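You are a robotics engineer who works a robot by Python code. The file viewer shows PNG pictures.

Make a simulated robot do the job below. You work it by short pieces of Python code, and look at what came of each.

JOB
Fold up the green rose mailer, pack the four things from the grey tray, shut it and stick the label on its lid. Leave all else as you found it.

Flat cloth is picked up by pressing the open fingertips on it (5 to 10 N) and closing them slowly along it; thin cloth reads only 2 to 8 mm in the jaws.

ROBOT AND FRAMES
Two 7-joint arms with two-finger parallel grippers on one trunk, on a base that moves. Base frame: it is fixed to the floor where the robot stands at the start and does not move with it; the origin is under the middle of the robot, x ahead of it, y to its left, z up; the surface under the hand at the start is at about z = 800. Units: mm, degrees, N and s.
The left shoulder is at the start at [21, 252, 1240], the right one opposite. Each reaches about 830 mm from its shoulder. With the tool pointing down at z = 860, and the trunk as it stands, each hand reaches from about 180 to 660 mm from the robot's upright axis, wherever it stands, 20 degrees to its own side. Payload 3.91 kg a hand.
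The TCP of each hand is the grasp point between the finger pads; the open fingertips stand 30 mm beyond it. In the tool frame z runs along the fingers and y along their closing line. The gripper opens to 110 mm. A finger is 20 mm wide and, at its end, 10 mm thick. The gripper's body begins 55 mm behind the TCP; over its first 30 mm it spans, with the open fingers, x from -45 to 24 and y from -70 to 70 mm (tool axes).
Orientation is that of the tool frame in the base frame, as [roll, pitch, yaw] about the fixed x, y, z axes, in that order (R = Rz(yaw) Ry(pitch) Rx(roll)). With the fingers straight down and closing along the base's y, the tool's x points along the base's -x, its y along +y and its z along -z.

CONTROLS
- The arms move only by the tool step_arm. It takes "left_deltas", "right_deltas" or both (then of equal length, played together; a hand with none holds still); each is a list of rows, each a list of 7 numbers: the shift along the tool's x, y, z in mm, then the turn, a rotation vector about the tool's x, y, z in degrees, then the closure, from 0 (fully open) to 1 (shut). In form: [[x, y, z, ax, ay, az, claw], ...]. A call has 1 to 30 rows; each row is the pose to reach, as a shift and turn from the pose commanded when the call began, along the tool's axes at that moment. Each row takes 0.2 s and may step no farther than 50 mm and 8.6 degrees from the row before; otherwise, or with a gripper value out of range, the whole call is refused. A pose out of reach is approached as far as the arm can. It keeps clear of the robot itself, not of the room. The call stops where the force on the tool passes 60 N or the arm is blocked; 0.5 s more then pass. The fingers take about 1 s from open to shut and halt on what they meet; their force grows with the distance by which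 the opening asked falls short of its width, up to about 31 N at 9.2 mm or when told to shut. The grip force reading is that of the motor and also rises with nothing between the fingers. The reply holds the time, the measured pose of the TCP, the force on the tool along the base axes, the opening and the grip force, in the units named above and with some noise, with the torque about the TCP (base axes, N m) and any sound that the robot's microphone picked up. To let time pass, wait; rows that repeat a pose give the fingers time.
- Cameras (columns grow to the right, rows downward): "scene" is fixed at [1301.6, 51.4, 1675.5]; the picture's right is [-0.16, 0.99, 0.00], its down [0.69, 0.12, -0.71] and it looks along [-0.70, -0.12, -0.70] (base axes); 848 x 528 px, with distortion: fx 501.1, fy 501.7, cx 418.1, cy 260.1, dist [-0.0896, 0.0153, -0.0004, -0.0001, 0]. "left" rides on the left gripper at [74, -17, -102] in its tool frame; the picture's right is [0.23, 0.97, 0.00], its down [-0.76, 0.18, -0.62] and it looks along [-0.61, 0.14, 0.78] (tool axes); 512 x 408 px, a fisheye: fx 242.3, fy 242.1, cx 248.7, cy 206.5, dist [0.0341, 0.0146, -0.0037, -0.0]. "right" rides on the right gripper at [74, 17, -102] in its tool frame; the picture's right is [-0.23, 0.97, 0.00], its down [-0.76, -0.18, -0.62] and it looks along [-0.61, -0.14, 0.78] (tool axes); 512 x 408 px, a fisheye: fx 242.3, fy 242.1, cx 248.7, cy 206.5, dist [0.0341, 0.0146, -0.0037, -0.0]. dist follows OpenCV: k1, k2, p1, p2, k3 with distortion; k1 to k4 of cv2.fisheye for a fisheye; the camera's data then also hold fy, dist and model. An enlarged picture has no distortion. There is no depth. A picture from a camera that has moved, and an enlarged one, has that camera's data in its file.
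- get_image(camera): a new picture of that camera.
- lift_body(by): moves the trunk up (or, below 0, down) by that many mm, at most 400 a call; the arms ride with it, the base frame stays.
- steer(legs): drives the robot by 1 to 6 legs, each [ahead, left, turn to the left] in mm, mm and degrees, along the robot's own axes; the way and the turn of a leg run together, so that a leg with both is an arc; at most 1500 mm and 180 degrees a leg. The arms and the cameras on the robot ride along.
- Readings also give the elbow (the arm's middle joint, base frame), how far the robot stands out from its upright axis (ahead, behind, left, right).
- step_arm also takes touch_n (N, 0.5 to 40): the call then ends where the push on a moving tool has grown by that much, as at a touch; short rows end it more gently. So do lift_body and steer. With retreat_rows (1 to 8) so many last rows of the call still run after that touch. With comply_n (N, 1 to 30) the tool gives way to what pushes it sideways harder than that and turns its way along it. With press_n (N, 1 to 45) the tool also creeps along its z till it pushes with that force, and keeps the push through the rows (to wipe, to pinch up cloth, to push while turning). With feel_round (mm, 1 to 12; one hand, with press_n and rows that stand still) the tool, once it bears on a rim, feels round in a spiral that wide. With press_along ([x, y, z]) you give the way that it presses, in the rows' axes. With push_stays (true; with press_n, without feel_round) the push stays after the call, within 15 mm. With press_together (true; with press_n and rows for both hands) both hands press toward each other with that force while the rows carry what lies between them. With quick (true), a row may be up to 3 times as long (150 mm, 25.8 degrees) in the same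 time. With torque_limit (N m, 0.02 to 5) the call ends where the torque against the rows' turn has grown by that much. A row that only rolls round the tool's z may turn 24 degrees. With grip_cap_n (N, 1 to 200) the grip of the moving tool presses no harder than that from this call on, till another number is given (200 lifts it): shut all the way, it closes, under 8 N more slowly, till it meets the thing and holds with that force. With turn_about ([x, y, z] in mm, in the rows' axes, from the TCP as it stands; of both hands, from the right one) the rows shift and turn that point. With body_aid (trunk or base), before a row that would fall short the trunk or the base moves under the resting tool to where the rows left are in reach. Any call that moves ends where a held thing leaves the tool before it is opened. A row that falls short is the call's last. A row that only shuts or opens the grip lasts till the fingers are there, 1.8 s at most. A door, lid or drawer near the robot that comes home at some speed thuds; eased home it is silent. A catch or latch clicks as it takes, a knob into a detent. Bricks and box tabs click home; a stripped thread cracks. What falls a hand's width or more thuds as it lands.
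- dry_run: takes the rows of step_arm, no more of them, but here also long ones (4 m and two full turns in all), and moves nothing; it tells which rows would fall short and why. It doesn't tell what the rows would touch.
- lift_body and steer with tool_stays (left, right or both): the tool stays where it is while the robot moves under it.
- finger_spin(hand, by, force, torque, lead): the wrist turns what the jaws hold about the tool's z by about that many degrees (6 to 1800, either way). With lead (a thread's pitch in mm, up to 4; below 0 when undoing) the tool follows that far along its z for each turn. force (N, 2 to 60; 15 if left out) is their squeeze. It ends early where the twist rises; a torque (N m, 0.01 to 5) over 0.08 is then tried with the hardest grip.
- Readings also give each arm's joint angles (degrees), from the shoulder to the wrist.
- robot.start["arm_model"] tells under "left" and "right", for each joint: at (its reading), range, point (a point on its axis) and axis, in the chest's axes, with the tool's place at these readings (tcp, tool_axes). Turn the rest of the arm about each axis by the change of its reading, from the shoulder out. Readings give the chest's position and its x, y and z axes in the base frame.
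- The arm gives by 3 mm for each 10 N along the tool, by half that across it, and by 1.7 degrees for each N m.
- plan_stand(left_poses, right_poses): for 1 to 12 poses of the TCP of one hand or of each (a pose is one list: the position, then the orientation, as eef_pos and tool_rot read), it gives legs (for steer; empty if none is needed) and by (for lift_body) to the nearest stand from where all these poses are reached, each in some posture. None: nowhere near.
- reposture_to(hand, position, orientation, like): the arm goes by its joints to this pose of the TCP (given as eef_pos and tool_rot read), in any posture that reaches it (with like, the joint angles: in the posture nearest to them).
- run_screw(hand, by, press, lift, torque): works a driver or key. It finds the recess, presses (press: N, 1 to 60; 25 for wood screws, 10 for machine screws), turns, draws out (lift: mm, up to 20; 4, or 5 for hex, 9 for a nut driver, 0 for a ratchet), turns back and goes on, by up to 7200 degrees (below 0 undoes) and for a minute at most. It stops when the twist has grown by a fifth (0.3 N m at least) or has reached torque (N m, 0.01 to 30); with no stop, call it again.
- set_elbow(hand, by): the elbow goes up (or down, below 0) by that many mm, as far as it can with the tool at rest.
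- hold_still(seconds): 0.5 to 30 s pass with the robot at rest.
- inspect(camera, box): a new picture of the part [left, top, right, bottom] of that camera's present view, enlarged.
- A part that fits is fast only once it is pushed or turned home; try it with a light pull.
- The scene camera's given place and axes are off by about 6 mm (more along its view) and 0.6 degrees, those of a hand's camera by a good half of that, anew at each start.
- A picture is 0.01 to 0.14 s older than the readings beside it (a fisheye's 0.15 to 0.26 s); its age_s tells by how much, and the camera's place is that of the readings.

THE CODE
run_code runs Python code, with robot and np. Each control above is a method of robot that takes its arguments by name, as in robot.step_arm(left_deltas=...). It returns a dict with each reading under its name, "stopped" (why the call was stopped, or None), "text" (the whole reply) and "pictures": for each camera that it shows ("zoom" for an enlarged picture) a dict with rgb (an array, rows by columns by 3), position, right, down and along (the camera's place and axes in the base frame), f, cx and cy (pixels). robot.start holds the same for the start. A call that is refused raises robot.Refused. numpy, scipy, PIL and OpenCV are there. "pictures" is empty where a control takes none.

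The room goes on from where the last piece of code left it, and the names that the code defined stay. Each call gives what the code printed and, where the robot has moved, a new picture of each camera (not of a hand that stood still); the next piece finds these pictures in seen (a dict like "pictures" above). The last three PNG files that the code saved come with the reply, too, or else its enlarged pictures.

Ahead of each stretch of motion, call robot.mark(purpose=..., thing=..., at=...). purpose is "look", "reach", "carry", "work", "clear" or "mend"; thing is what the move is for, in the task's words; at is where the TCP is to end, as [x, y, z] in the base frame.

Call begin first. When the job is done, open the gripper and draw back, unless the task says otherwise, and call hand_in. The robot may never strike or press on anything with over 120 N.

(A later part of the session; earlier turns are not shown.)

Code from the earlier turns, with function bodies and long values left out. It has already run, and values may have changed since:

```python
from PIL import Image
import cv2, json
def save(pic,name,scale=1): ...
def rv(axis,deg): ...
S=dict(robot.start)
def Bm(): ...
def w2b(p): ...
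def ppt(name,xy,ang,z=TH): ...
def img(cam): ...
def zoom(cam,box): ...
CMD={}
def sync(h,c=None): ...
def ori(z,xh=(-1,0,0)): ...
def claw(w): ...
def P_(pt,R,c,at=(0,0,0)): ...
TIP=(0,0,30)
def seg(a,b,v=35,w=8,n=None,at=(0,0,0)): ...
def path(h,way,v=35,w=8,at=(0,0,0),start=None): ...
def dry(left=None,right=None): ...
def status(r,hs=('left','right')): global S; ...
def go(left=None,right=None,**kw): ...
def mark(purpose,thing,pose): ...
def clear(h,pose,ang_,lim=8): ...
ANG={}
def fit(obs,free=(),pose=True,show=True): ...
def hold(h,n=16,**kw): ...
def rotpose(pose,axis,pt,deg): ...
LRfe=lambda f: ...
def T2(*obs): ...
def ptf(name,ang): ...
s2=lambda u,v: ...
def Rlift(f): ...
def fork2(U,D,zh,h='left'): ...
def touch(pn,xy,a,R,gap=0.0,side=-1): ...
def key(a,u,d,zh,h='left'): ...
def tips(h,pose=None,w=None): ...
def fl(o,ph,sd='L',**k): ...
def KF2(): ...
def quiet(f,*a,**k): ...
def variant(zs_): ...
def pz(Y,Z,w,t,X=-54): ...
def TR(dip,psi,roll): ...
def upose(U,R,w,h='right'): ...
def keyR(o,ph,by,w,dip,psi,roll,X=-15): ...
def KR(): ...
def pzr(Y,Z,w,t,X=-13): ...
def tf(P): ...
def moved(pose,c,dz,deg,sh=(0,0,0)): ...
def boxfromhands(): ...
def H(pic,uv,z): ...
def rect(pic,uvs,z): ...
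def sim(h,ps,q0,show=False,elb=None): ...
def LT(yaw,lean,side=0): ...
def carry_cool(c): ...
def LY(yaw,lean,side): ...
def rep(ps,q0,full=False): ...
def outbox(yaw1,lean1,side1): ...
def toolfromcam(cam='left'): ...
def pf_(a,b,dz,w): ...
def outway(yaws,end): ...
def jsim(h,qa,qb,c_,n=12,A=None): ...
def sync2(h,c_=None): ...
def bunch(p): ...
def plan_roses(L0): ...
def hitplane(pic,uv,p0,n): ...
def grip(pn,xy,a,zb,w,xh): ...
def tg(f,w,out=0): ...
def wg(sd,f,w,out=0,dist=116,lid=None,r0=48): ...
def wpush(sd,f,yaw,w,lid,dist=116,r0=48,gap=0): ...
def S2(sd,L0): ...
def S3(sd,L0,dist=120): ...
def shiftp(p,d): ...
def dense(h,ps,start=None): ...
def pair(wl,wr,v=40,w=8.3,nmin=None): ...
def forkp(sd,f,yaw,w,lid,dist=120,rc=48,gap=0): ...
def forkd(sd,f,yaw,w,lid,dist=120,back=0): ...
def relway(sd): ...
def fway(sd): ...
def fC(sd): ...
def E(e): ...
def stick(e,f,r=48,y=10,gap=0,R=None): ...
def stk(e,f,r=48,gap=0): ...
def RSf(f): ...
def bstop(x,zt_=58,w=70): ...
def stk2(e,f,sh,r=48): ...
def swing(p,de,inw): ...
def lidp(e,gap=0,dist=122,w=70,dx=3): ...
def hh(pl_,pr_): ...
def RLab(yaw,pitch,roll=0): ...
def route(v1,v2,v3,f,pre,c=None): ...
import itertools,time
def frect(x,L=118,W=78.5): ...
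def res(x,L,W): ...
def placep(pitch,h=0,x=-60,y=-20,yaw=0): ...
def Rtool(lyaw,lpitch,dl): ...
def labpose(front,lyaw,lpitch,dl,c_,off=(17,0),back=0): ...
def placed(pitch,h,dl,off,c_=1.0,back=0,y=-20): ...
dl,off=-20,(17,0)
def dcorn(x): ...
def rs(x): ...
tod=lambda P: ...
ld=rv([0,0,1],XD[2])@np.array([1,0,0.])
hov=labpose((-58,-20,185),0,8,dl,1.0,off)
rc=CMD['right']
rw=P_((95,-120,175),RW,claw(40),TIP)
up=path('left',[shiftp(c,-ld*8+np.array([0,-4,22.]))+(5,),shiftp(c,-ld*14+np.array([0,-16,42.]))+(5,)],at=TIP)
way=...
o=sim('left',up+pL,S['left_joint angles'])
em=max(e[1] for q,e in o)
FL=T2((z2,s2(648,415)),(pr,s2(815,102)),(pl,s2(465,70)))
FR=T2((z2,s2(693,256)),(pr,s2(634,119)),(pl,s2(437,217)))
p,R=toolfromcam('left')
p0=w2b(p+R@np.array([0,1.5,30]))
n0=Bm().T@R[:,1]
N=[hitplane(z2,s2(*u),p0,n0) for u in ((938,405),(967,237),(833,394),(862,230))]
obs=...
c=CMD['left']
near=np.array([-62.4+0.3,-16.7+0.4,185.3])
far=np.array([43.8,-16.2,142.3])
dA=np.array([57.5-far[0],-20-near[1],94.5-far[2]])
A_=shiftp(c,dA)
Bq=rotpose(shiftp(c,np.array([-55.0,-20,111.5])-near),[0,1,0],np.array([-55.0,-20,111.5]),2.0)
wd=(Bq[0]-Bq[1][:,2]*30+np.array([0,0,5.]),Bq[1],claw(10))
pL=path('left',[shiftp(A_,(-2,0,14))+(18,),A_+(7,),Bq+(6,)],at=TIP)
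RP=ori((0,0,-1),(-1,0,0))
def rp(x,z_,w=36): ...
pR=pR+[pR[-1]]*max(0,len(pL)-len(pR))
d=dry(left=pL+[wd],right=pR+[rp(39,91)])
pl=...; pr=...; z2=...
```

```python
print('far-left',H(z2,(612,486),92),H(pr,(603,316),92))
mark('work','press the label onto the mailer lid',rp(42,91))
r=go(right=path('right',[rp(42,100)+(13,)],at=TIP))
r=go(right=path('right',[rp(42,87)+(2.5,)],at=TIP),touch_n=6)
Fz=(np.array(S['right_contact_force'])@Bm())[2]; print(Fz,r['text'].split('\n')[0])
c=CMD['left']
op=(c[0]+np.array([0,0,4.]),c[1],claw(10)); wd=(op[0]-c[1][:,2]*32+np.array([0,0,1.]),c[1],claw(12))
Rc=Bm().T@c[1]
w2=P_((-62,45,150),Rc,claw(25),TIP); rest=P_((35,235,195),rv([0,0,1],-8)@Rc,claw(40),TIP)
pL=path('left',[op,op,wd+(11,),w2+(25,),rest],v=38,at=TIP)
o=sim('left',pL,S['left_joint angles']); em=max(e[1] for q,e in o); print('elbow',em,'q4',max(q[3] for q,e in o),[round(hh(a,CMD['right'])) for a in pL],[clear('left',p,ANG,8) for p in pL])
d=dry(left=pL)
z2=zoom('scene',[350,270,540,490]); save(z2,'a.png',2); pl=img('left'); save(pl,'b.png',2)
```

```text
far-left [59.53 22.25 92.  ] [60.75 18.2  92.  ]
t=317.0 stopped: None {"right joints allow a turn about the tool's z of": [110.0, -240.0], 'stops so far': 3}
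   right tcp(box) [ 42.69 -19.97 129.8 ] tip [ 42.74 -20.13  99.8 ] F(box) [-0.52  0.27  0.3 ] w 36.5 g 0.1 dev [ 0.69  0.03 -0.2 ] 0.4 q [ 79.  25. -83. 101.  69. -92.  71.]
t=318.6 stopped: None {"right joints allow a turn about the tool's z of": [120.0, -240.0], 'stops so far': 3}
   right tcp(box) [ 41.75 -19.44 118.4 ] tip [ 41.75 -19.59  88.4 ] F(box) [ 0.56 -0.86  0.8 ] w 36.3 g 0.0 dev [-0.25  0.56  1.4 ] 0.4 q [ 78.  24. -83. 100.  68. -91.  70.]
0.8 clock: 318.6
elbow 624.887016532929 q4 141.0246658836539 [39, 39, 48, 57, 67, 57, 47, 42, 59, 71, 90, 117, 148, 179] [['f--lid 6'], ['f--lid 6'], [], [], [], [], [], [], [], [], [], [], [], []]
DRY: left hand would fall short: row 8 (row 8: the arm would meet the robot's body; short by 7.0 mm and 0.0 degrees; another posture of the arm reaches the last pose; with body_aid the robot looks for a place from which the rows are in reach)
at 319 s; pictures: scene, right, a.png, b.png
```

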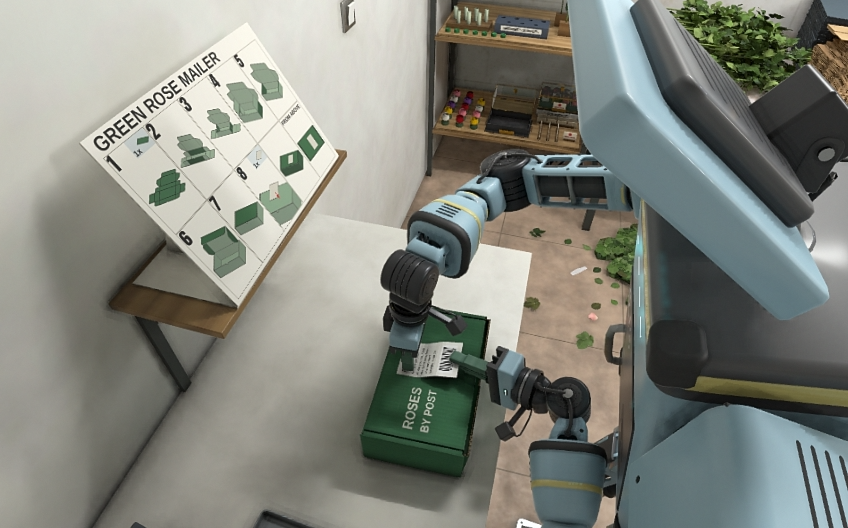

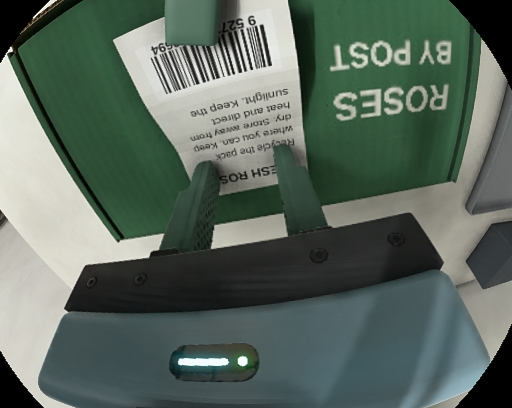

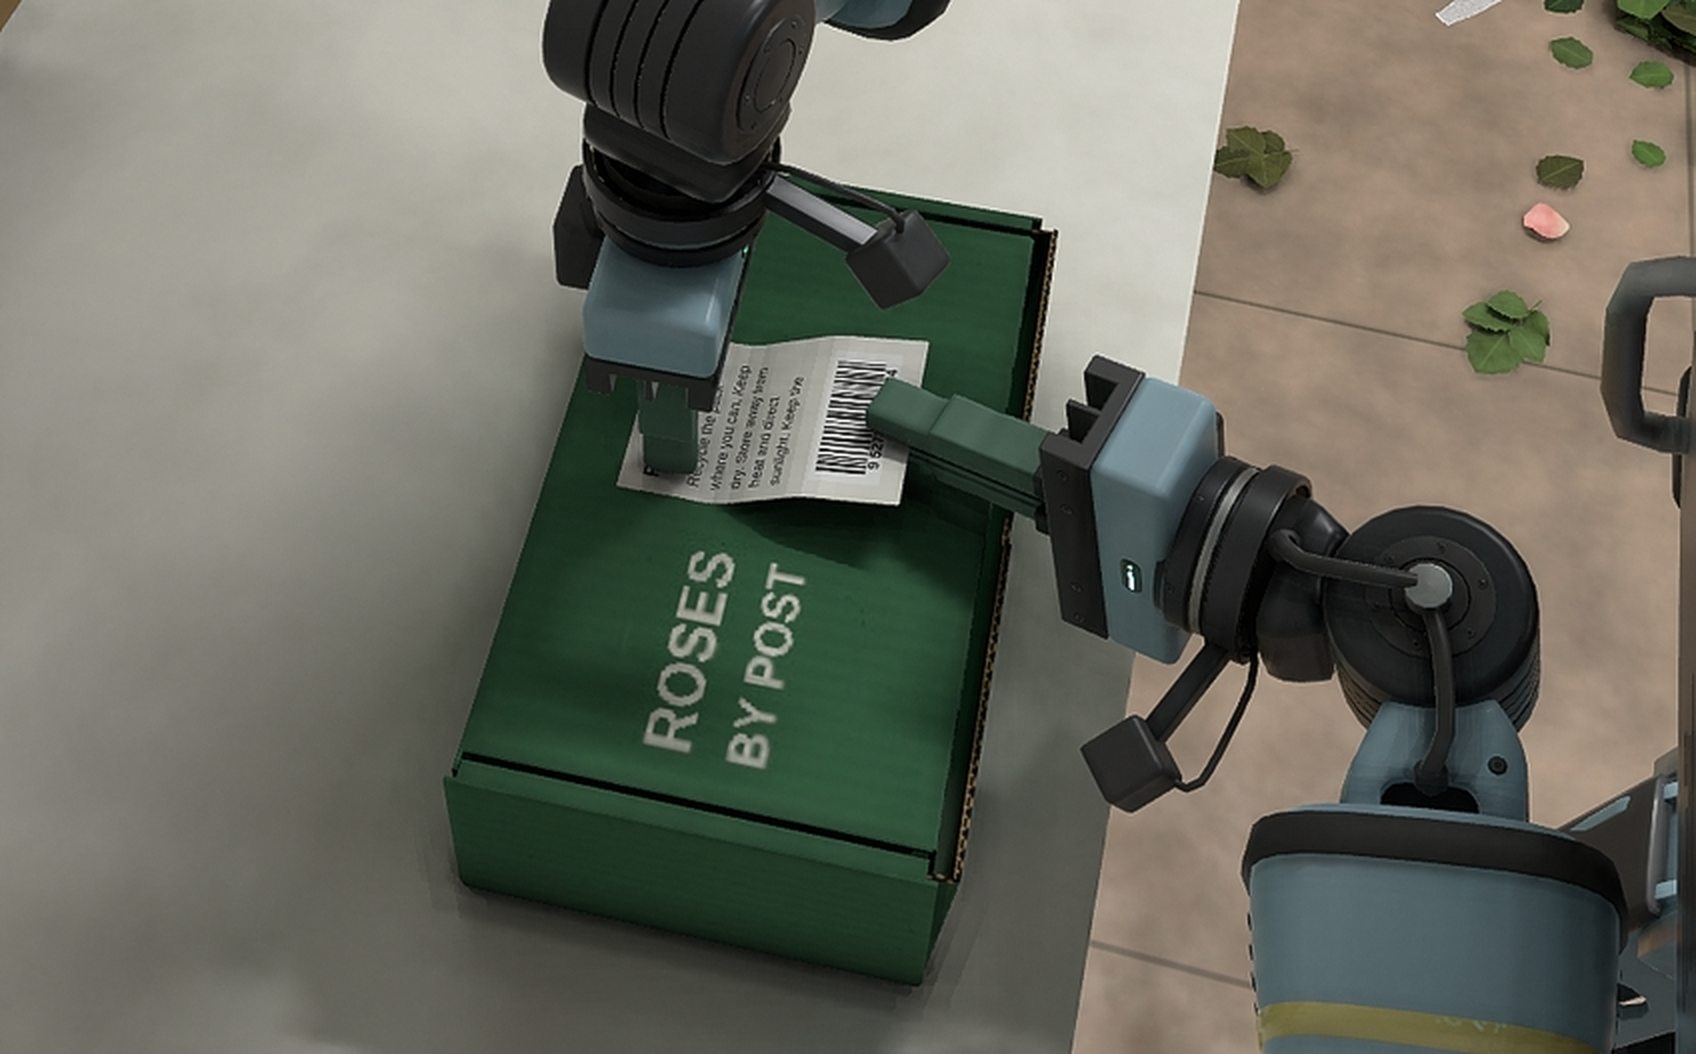

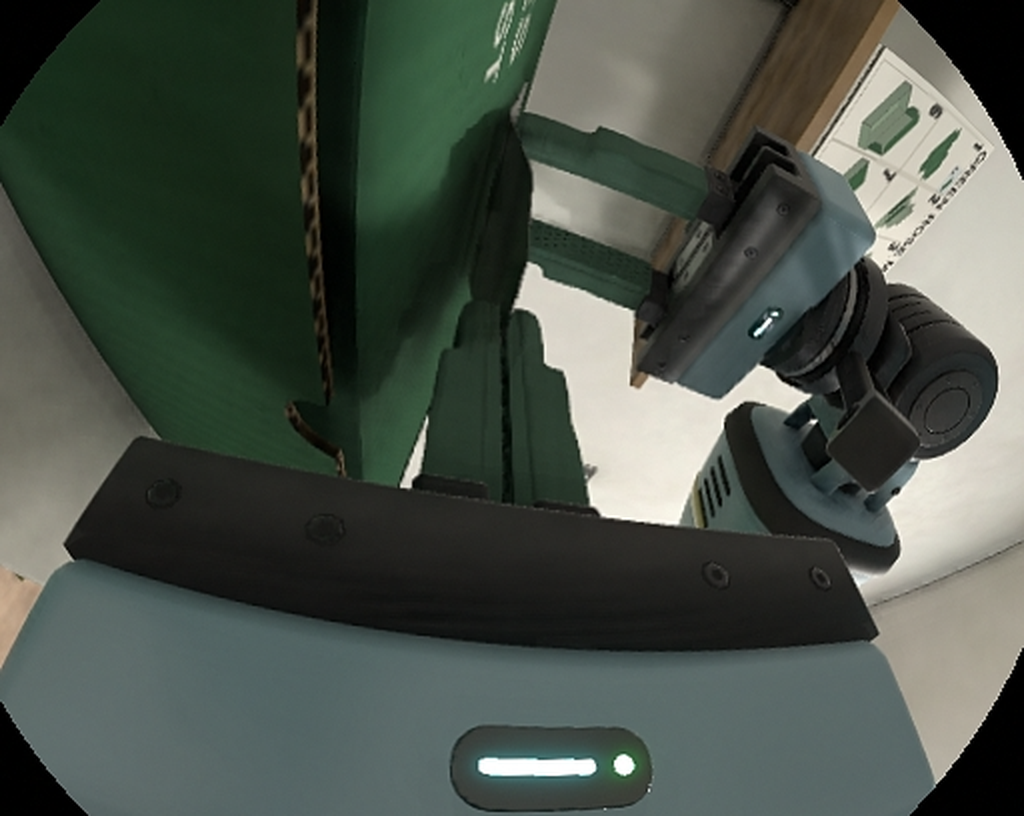

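```python
res=[]
def outway(v2,y2,p2,v3,y3,v4,y4):
    RR=lambda y_,p_: rv([0,0,1],y_)@rv([0,1,0],p_)@Rc
    return [op,op,wd+(11,),P_(v2,RR(y2,p2),claw(22),TIP)+(25,),P_(v3,RR(y3,p2),claw(32),TIP),P_(v4,RR(y4,p2),claw(40),TIP)]
for v2,y2,p2,v3,y3,v4,y4 in itertools.product([(-58,25,140),(-45,35,140)],[0,-10],[0,10],[(10,105,150),(40,110,150)],[0,-10],[(110,215,165),(150,250,160)],[0]):
    ps_=path('left',outway(v2,y2,p2,v3,y3,v4,y4),v=38,at=TIP); o=sim('left',ps_,S['left_joint angles'])
    res.append((max(e[1] for q,e in o),max(q[3] for q,e in o),min(hh(a,CMD['right']) for a in ps_),(v2,y2,p2,v3,y3,v4,y4),sum(len(clear('left',p,ANG,10)) for p in ps_[3:])))
good=[r_ for r_ in res if r_[0]<585 and r_[1]<138 and r_[2]>30 and r_[4]==0]
good.sort(key=lambda r_:-r_[2]); print(len(good))
for r_ in good[:5]:
    print(np.round(r_[:3]),r_[3]); d=dry(left=path('left',outway(*r_[3]),v=38,at=TIP))
```

```text
9
[573. 135.  35.] ((-58, 25, 140), -10, 10, (10, 105, 150), -10, (110, 215, 165), 0)
DRY: every row is in reach
[572. 135.  35.] ((-58, 25, 140), 0, 10, (10, 105, 150), -10, (110, 215, 165), 0)
DRY: every row is in reach
[572. 134.  35.] ((-58, 25, 140), -10, 10, (10, 105, 150), 0, (110, 215, 165), 0)
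DRY: every row is in reach
[570. 134.  34.] ((-58, 25, 140), 0, 10, (10, 105, 150), 0, (110, 215, 165), 0)
DRY: every row is in reach
[585. 134.  34.] ((-58, 25, 140), 0, 10, (10, 105, 150), 0, (150, 250, 160), 0)
DRY: every row is in reach
at 319 s; pictures: scene
```

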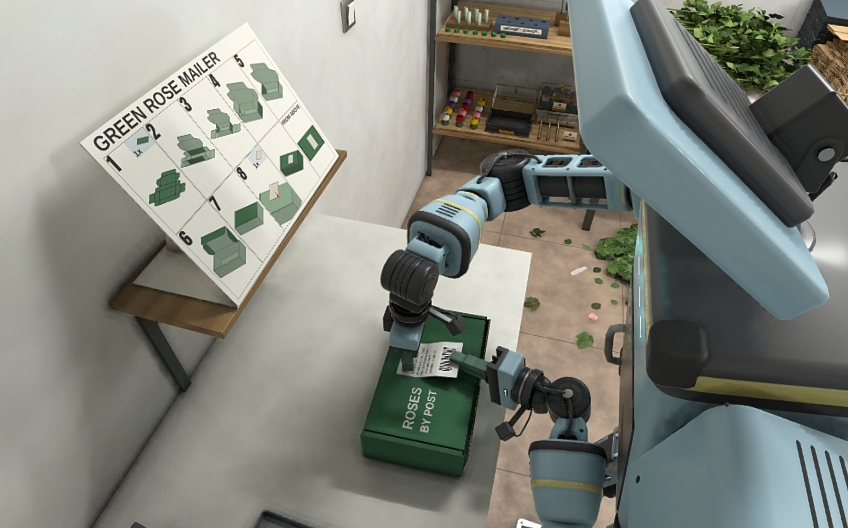

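```python
mark('work','press the label onto the mailer lid',CMD['right'])
r=hold('right',6)
pL=path('left',outway((-58,25,140),-5,10,(10,105,150),0,(110,215,170),0),v=38,at=TIP)
d=dry(left=pL)
if 'every row' in d['text']:
    mark('clear','label: left hand lets go and draws away',pL[-1])
    r=go(left=pL); status(r,('right',)); print(np.round(w2b(S['left_elbow'])))
    z2=zoom('scene',[350,270,540,490]); save(z2,'a.png',2); pr=img('right'); save(pr,'c.png',2)
```

```text
t=319.3 stopped: None {'left_mean force': [0.13, -1.14, -0.43], 'right_mean force': [-0.89, 0.21, 4.37], 'right_still pressing with': 6, "right joints allow a turn about the tool's z of": [120.0, -240.0], 'stops so far': 3}
   right tcp(box) [ 41.74 -19.34 118.2 ] tip [ 41.8  -19.44  88.2 ] F(box) [-1.55 -0.81  7.5 ] w 36.2 g 0.1 dev [-0.26  0.66  1.2 ] 0.3 q [ 78.  24. -83. 100.  68. -90.  70.]
DRY: every row is in reach
t=323.5 stopped: None {'right_still pressing with': 6, "left joints allow a turn about the tool's z of": [210.0, -230.0], 'stops so far': 3}
   left tcp(box) [ 82.12 223.82 177.  ] tip [108.59 213.61 167.25] F(box) [ 0.47  0.53 -0.9 ] w 40.5 g 0.1 dev [-1.38 -1.41 -2.64] 0.2 q [ 42.  54. -66. 131. -19. -55.  -7.]
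t=323.5 stopped: None {'right_still pressing with': 6, "left joints allow a turn about the tool's z of": [210.0, -230.0], 'stops so far': 3}
   right tcp(box) [ 41.64 -19.24 118.  ] tip [ 41.74 -19.19  88.  ] F(box) [-1.43 -1.1   6.1 ] w 36.3 g 0.1 dev [-0.11  0.09 -0.2 ] 0.4 q [ 78.  24. -83. 100.  68. -90.  70.]
[-191.  575.  258.]
at 324 s; pictures: scene, left, a.png, c.png
```

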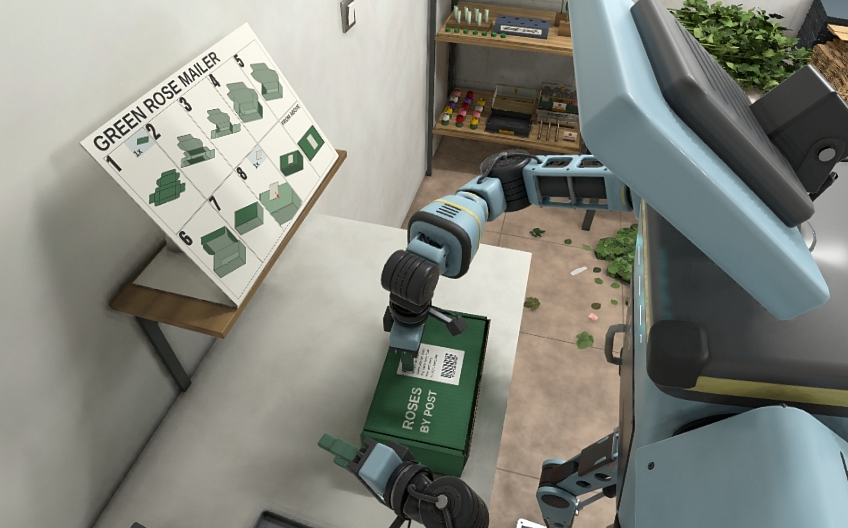

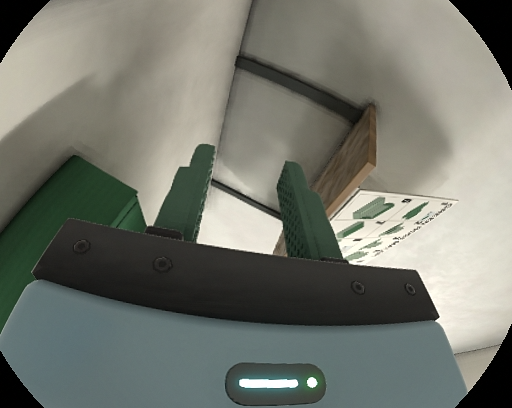

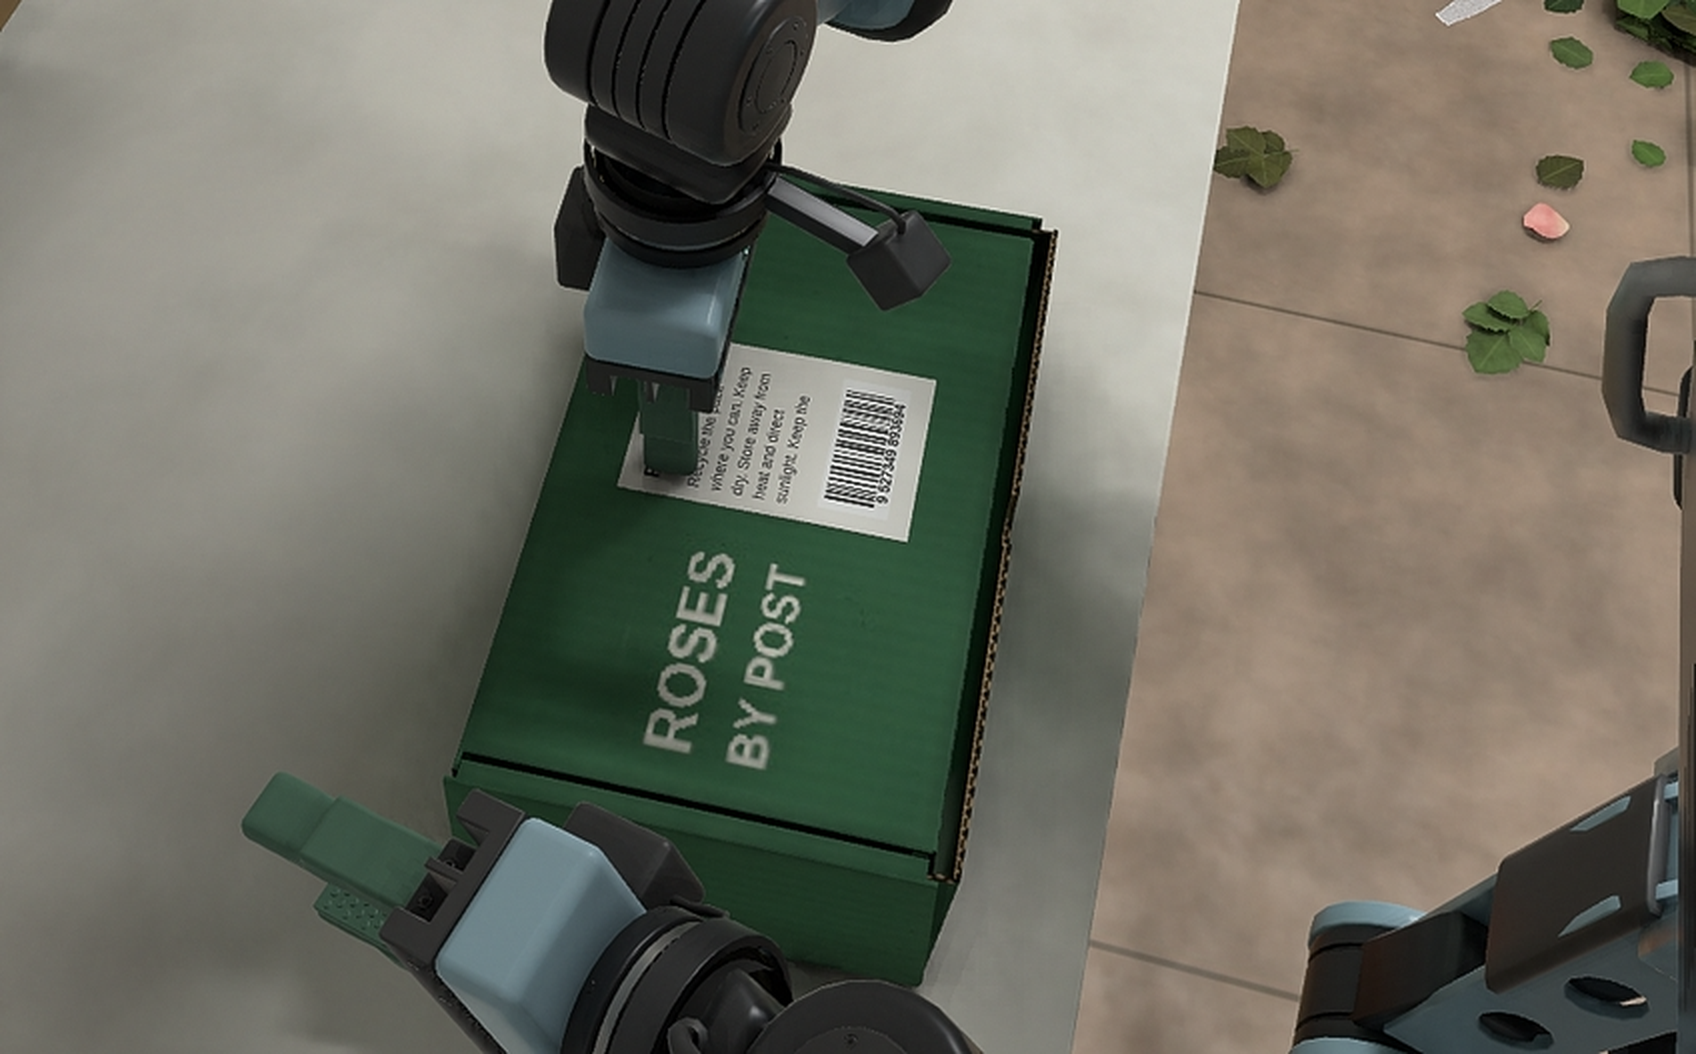

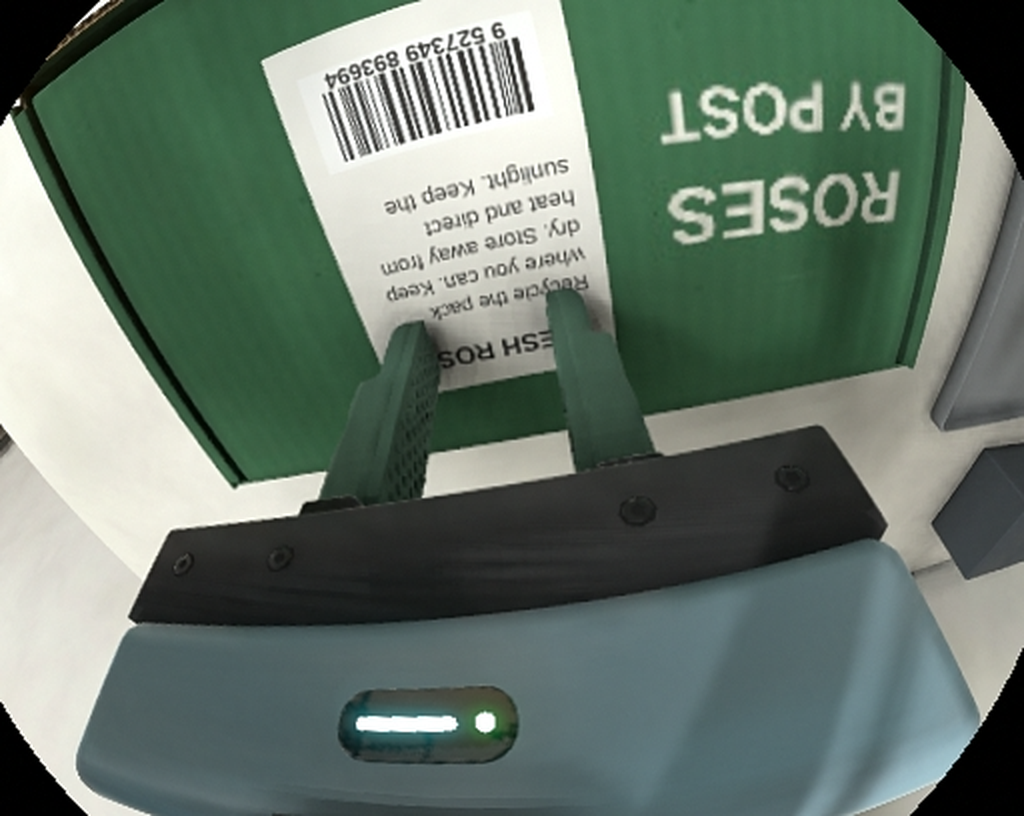

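```python
sync('right'); 
def pressat(x,zs):
    c=CMD['right']; x0=w2b(c[0])[0]
    ps_=[rp(x0-1,w2b(c[0])[2]-30+6),rp((x0+x)/2,zs+8),rp(x+1,zs+4),rp(x,zs+0.5)]
    quiet(go,right=ps_)
    r=go(right=[CMD['right']]*4,press_n=7); sync('right'); return r
mark('work','press the label down along its length',rp(-42,88))
for x,zs in ((14,88.0),(-12,87.2),(-42,86.4)):
    r=pressat(x,zs)
    if r['stopped']: break
z2=zoom('scene',[350,270,540,490]); save(z2,'a.png',2); pr=img('right'); save(pr,'c.png',2)
```

```text
t=325.8 stopped: None {'left_mean force': [-0.31, 0.11, 0.07], 'right_mean force': [-0.55, 0.05, 5.25], "right joints allow a turn about the tool's z of": [110.0, -250.0], 'stops so far': 3}
   right tcp(box) [ 12.08 -20.93 116.7 ] tip [ 12.13 -20.88  86.7 ] F(box) [-1.6  -1.61  8.3 ] w 36.5 g 0.1 dev [-1.92 -0.93 -1.8 ] 0.1 q [ 77.  26. -84. 107.  67. -91.  74.]
t=327.9 stopped: None {'left_mean force': [0.14, -0.1, -0.09], 'right_mean force': [-0.89, 0.61, 7.49], "right joints allow a turn about the tool's z of": [110.0, -260.0], 'stops so far': 3}
   right tcp(box) [-11.88 -19.33 114.6 ] tip [-11.88 -19.33  84.6 ] F(box) [-0.54 -0.94  7.2 ] w 36.1 g 0.0 dev [ 0.12  0.67 -3.1 ] 0.1 q [ 75.  27. -84. 112.  66. -92.  78.]
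t=330.0 stopped: None {'left_mean force': [-0.09, 0.06, 0.0], 'right_mean force': [-0.73, -1.14, 5.96], "right joints allow a turn about the tool's z of": [100.0, -260.0], 'stops so far': 3}
   right tcp(box) [-43.11 -19.93 116.1 ] tip [-43.   -19.93  86.1 ] F(box) [ 1.62 -0.29  7.5 ] w 36.4 g 0.0 dev [-1.11  0.07 -0.8 ] 0.5 q [ 74.  29. -85. 118.  64. -94.  83.]
at 330 s; pictures: scene, right, a.png, c.png
```

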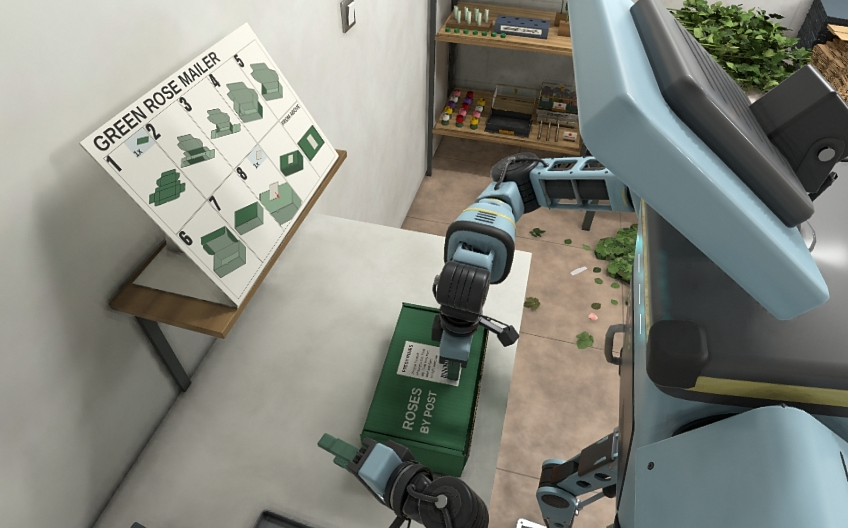

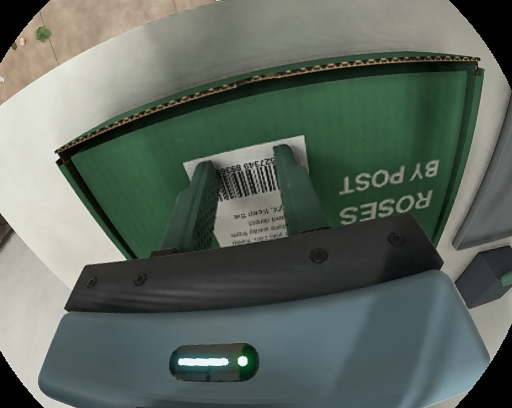

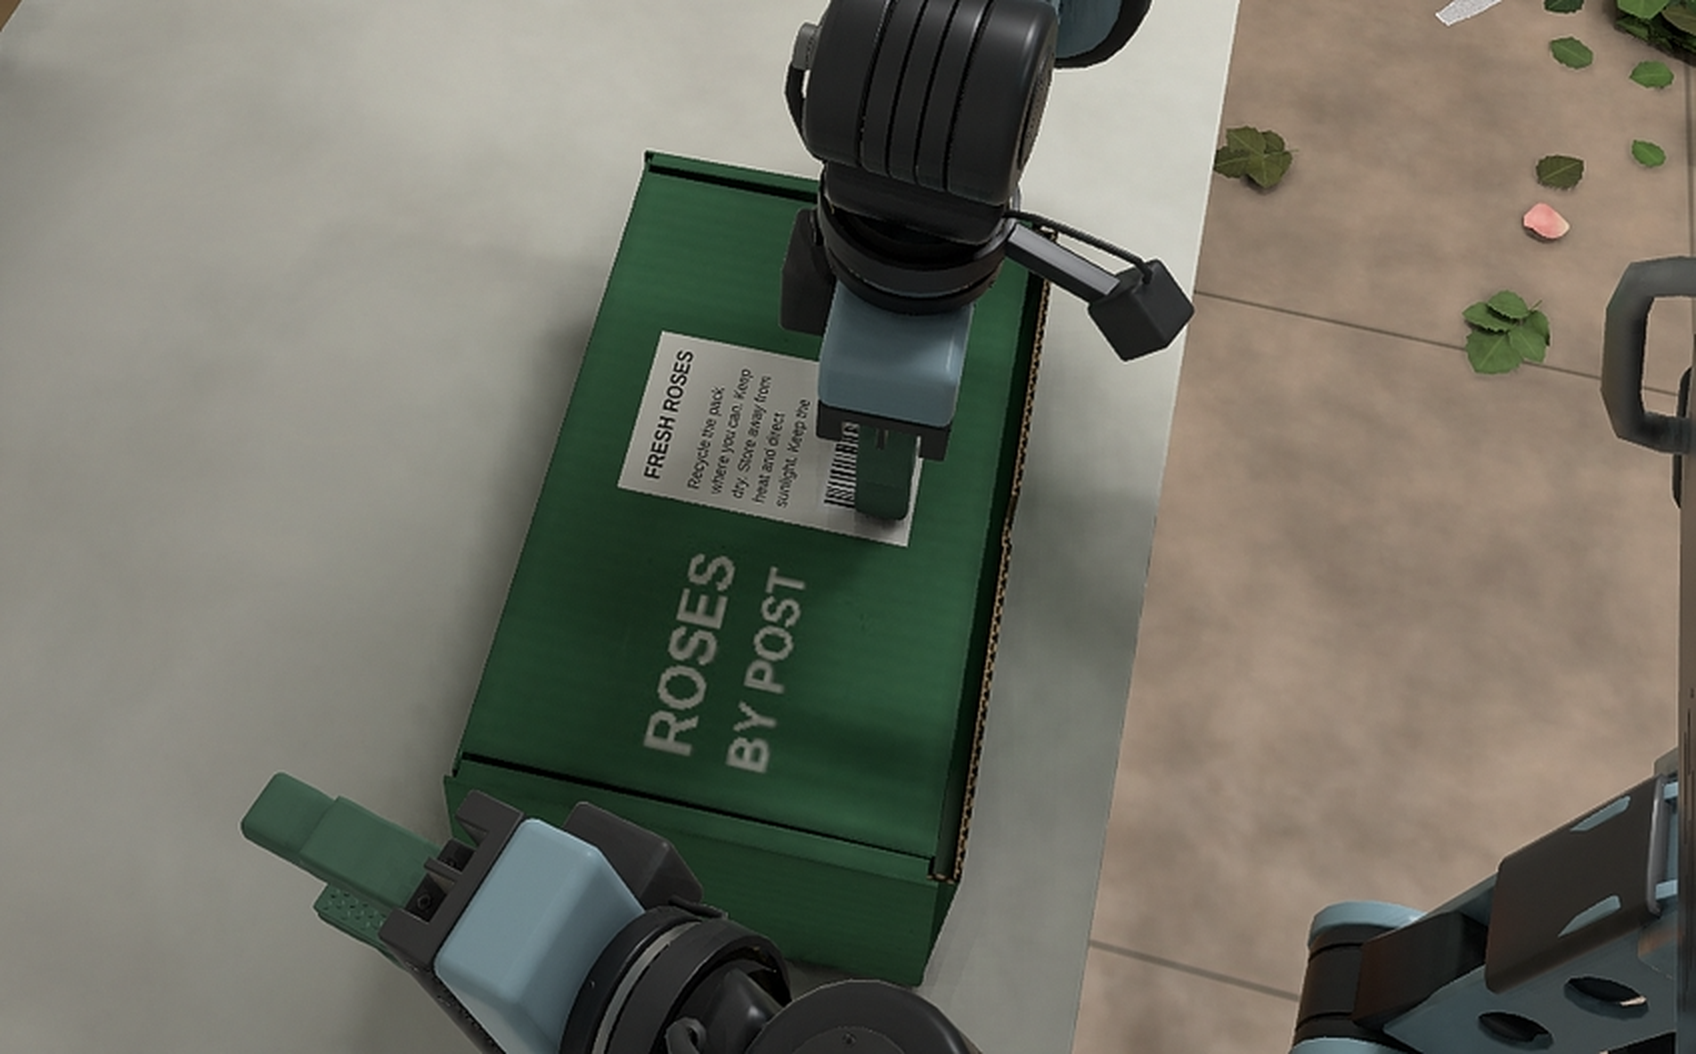

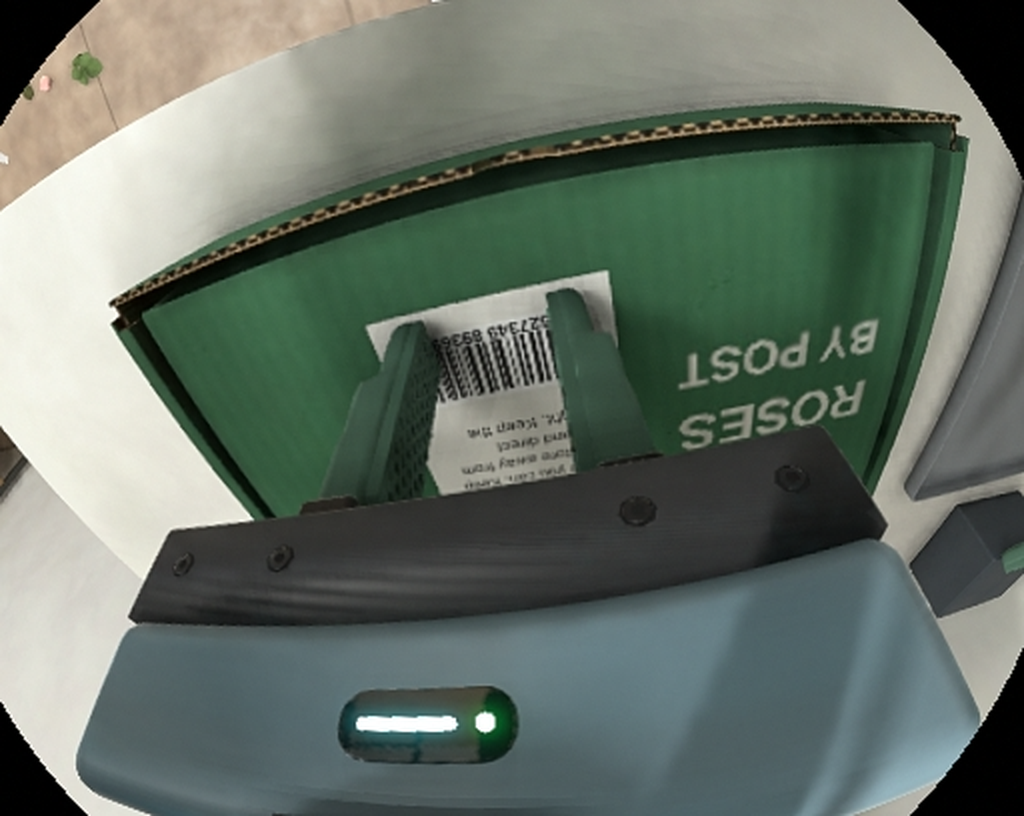

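```python
print('left now',clear('left',CMD['left'],ANG,80))
rc=CMD['right']; re_=P_((10,-215,235),ori((0,0.15,-1),(-1,0,0)),claw(90),TIP)
pR=path('right',[shiftp(rc,(0,0,22))+(11,),P_((-28,-70,175),RP,claw(60),TIP),re_],v=36,at=TIP)
c=CMD['left']; le=P_((185,265,215),rv([0,0,1],6)@Bm().T@c[1],claw(90),TIP)
pL=seg(c,le,n=len(pR),at=TIP)
o=sim('left',pL,S['left_joint angles']); em=max(e[1] for q,e in o); print('elbow',em,max(q[3] for q,e in o),clear('left',le,ANG,90),clear('right',re_,ANG,90))
d=dry(left=pL,right=pR)
if 'every row' in d['text'] and em<600:
    mark('clear','the shut and labelled mailer',re_)
    r=go(left=pL,right=pR); print(np.round(w2b(S['left_elbow'])))
    z2=zoom('scene',[350,270,540,490]); save(z2,'a.png',2); pr=img('right'); save(pr,'c.png',2); pl=img('left'); save(pl,'b.png',2)
```

```text
left now ['f--oL 77', 'f--sL 78']
elbow 587.8558270070284 130.59100659008027 [] []
DRY: every row is in reach
t=332.5 stopped: None {"left joints allow a turn about the tool's z of": [210.0, -220.0], "right joints allow a turn about the tool's z of": [120.0, -220.0], 'stops so far': 3}
   left tcp(box) [158.32 269.54 224.2 ] tip [185.71 262.09 214.5 ] F(box) [ 0.75 -0.75  1.2 ] w 90.2 g 0.0 dev [ 0.74 -2.87 -0.44] 0.2 q [ 52.  56. -61. 124.  -4. -53. -10.]
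   right tcp(box) [  15.15 -218.57  263.1 ] tip [  14.98 -214.14  233.43] F(box) [-0.53  0.47 -0.2 ] w 90.4 g 0.2 dev [ 5.15  0.88 -1.57] 0.4 q [ 83.  60. -64. 116.  91. -96.  50.]
[-169.  585.  290.]
at 332 s; pictures: scene, right, left, a.png, c.png, b.png
```

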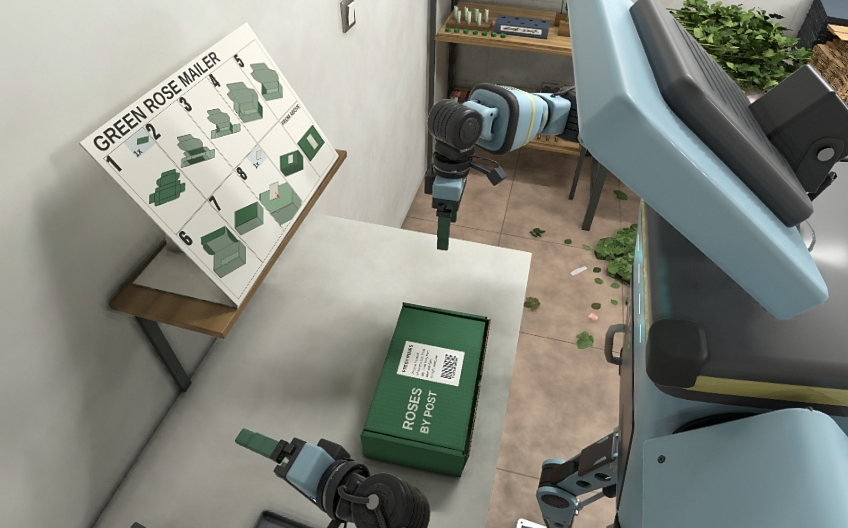

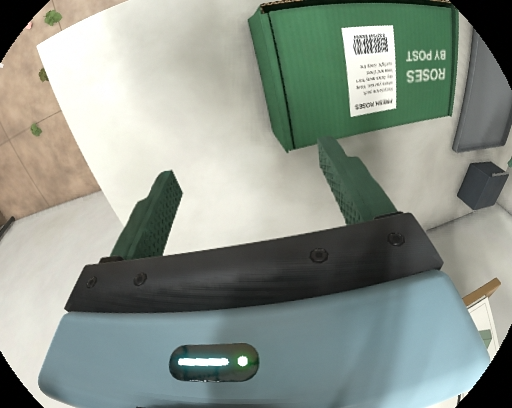

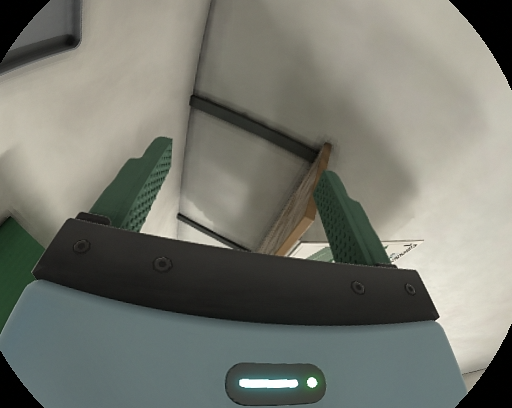

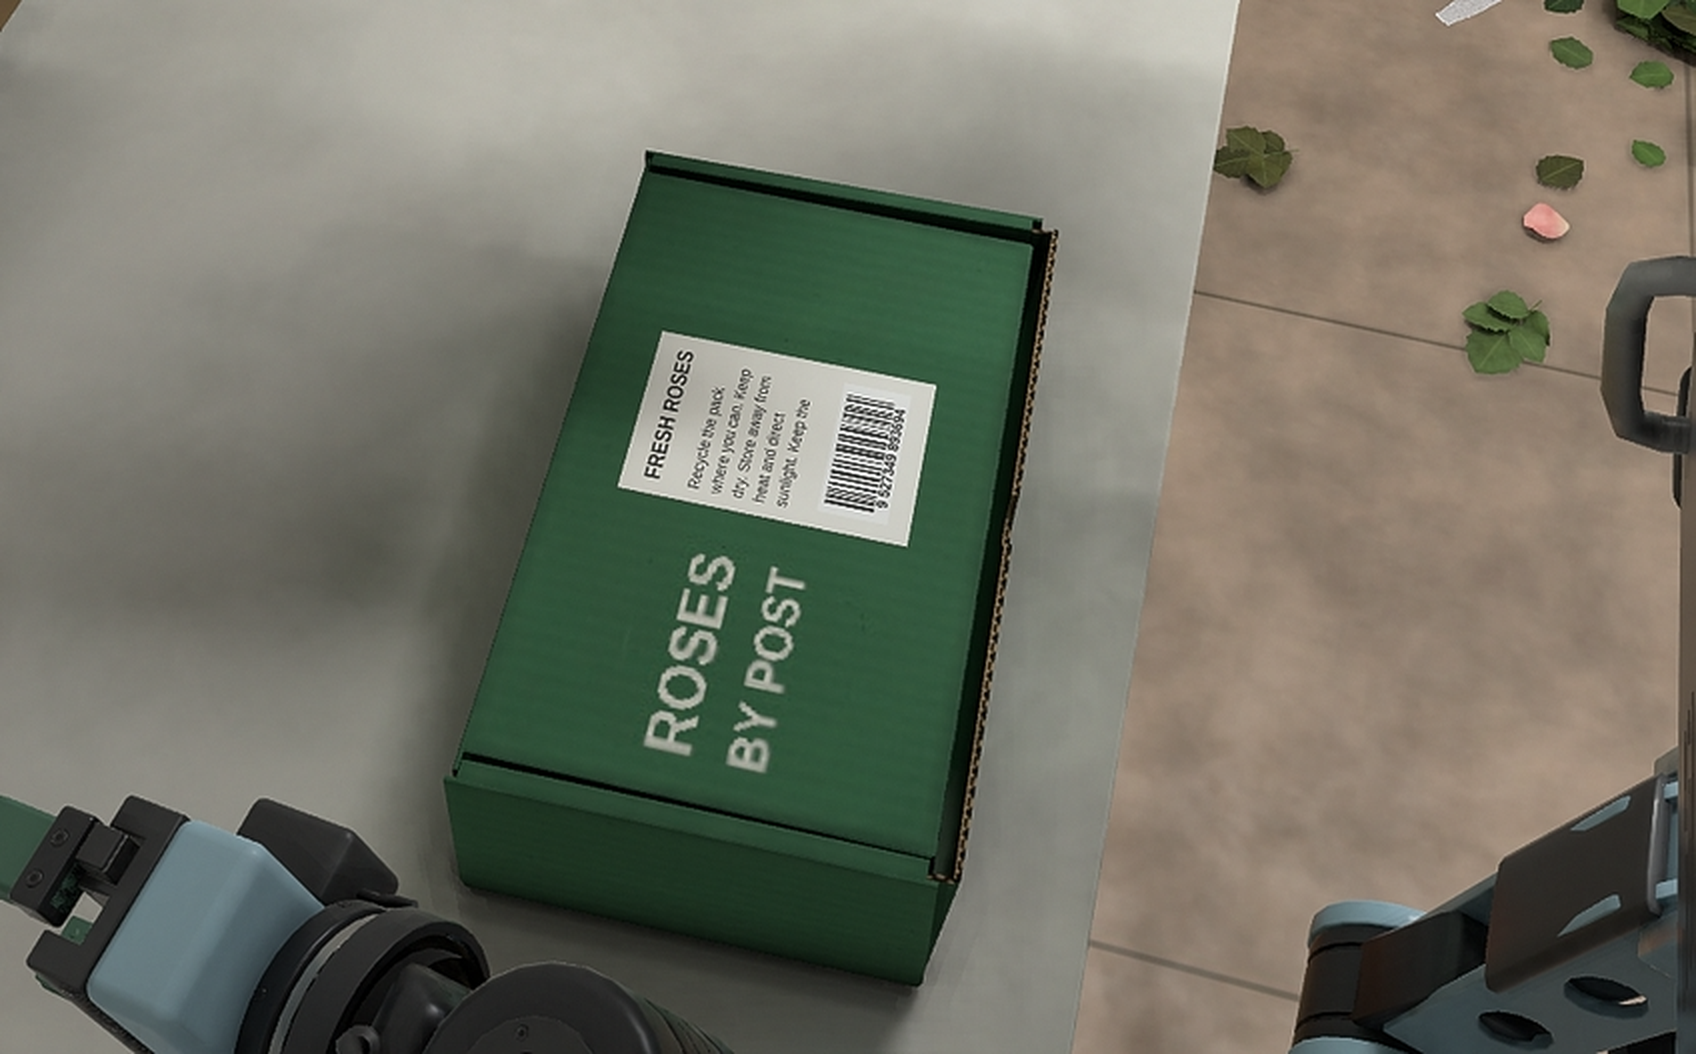

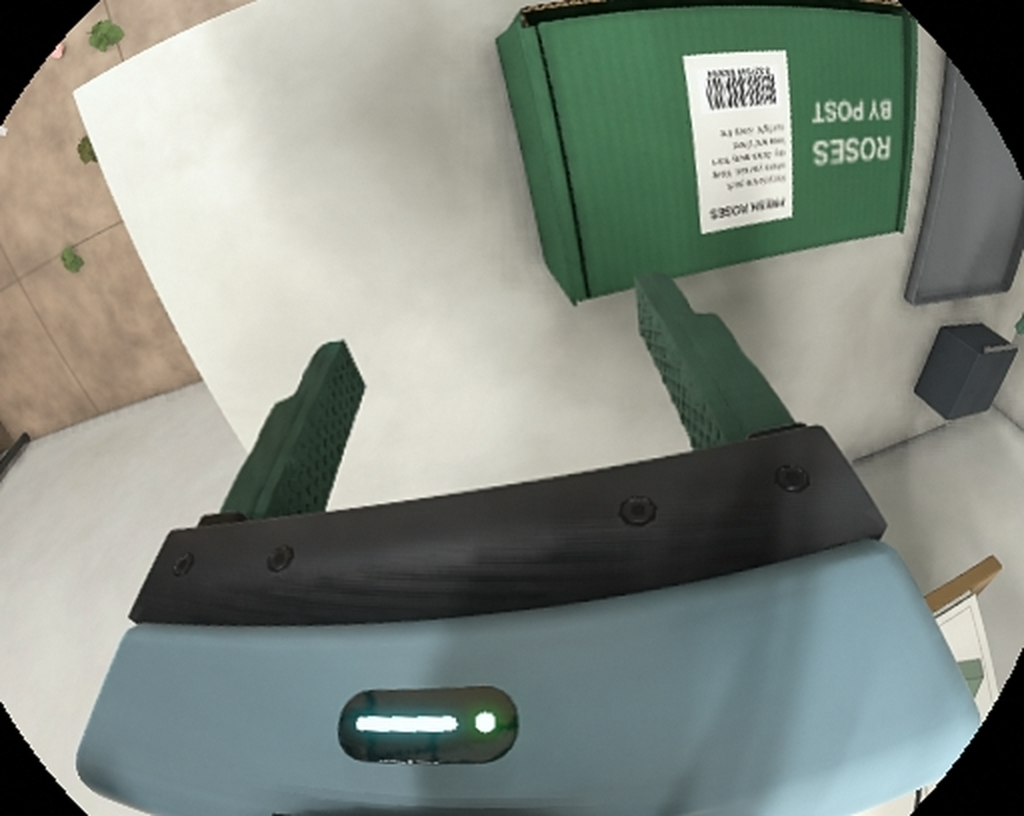

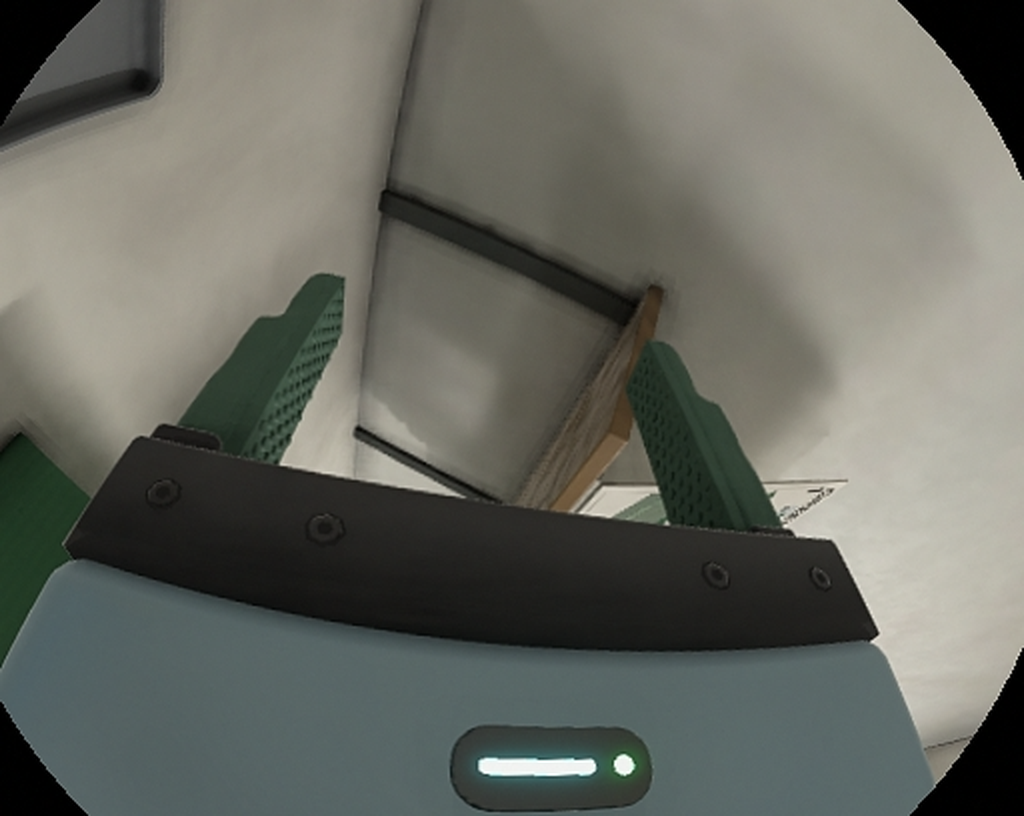

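```python
za=zoom('scene',[350,270,540,490])
r=robot.hold_still(seconds=4)
zb=zoom('scene',[350,270,540,490])
df=np.abs(cv2.GaussianBlur(za['rgb'],(5,5),0).astype(int)-cv2.GaussianBlur(zb['rgb'],(5,5),0).astype(int)).max(2); print('changed px',(df[60:500,210:540]>35).sum())
s0=robot.start['pictures']['scene']['rgb']; s1=img('scene')['rgb']
crop=lambda a: cv2.resize(a[470:528,100:340],None,fx=5,fy=5,interpolation=cv2.INTER_CUBIC)
Image.fromarray(np.vstack([crop(s0),crop(s1)])).save('a.png')
Image.fromarray(np.vstack([s0,s1])).save('b.png')
print('label corners',[np.round(H(zb,u,z_)[:2]) for u,z_ in (((662,331),91),((618,487),91),((908,546),87),((936,385),87))])
print('lid front corners z', hitplane(zb,s2(1032,245),(0,-138.2,0),(0,1,0)))
```

```text
changed px 0
label corners [array([ 58., -55.]), array([57., 22.]), array([-57.,  20.]), array([-56., -56.])]
lid front corners z [ -85.24 -138.2    84.05]
at 336 s; pictures: scene, a.png, b.png
```

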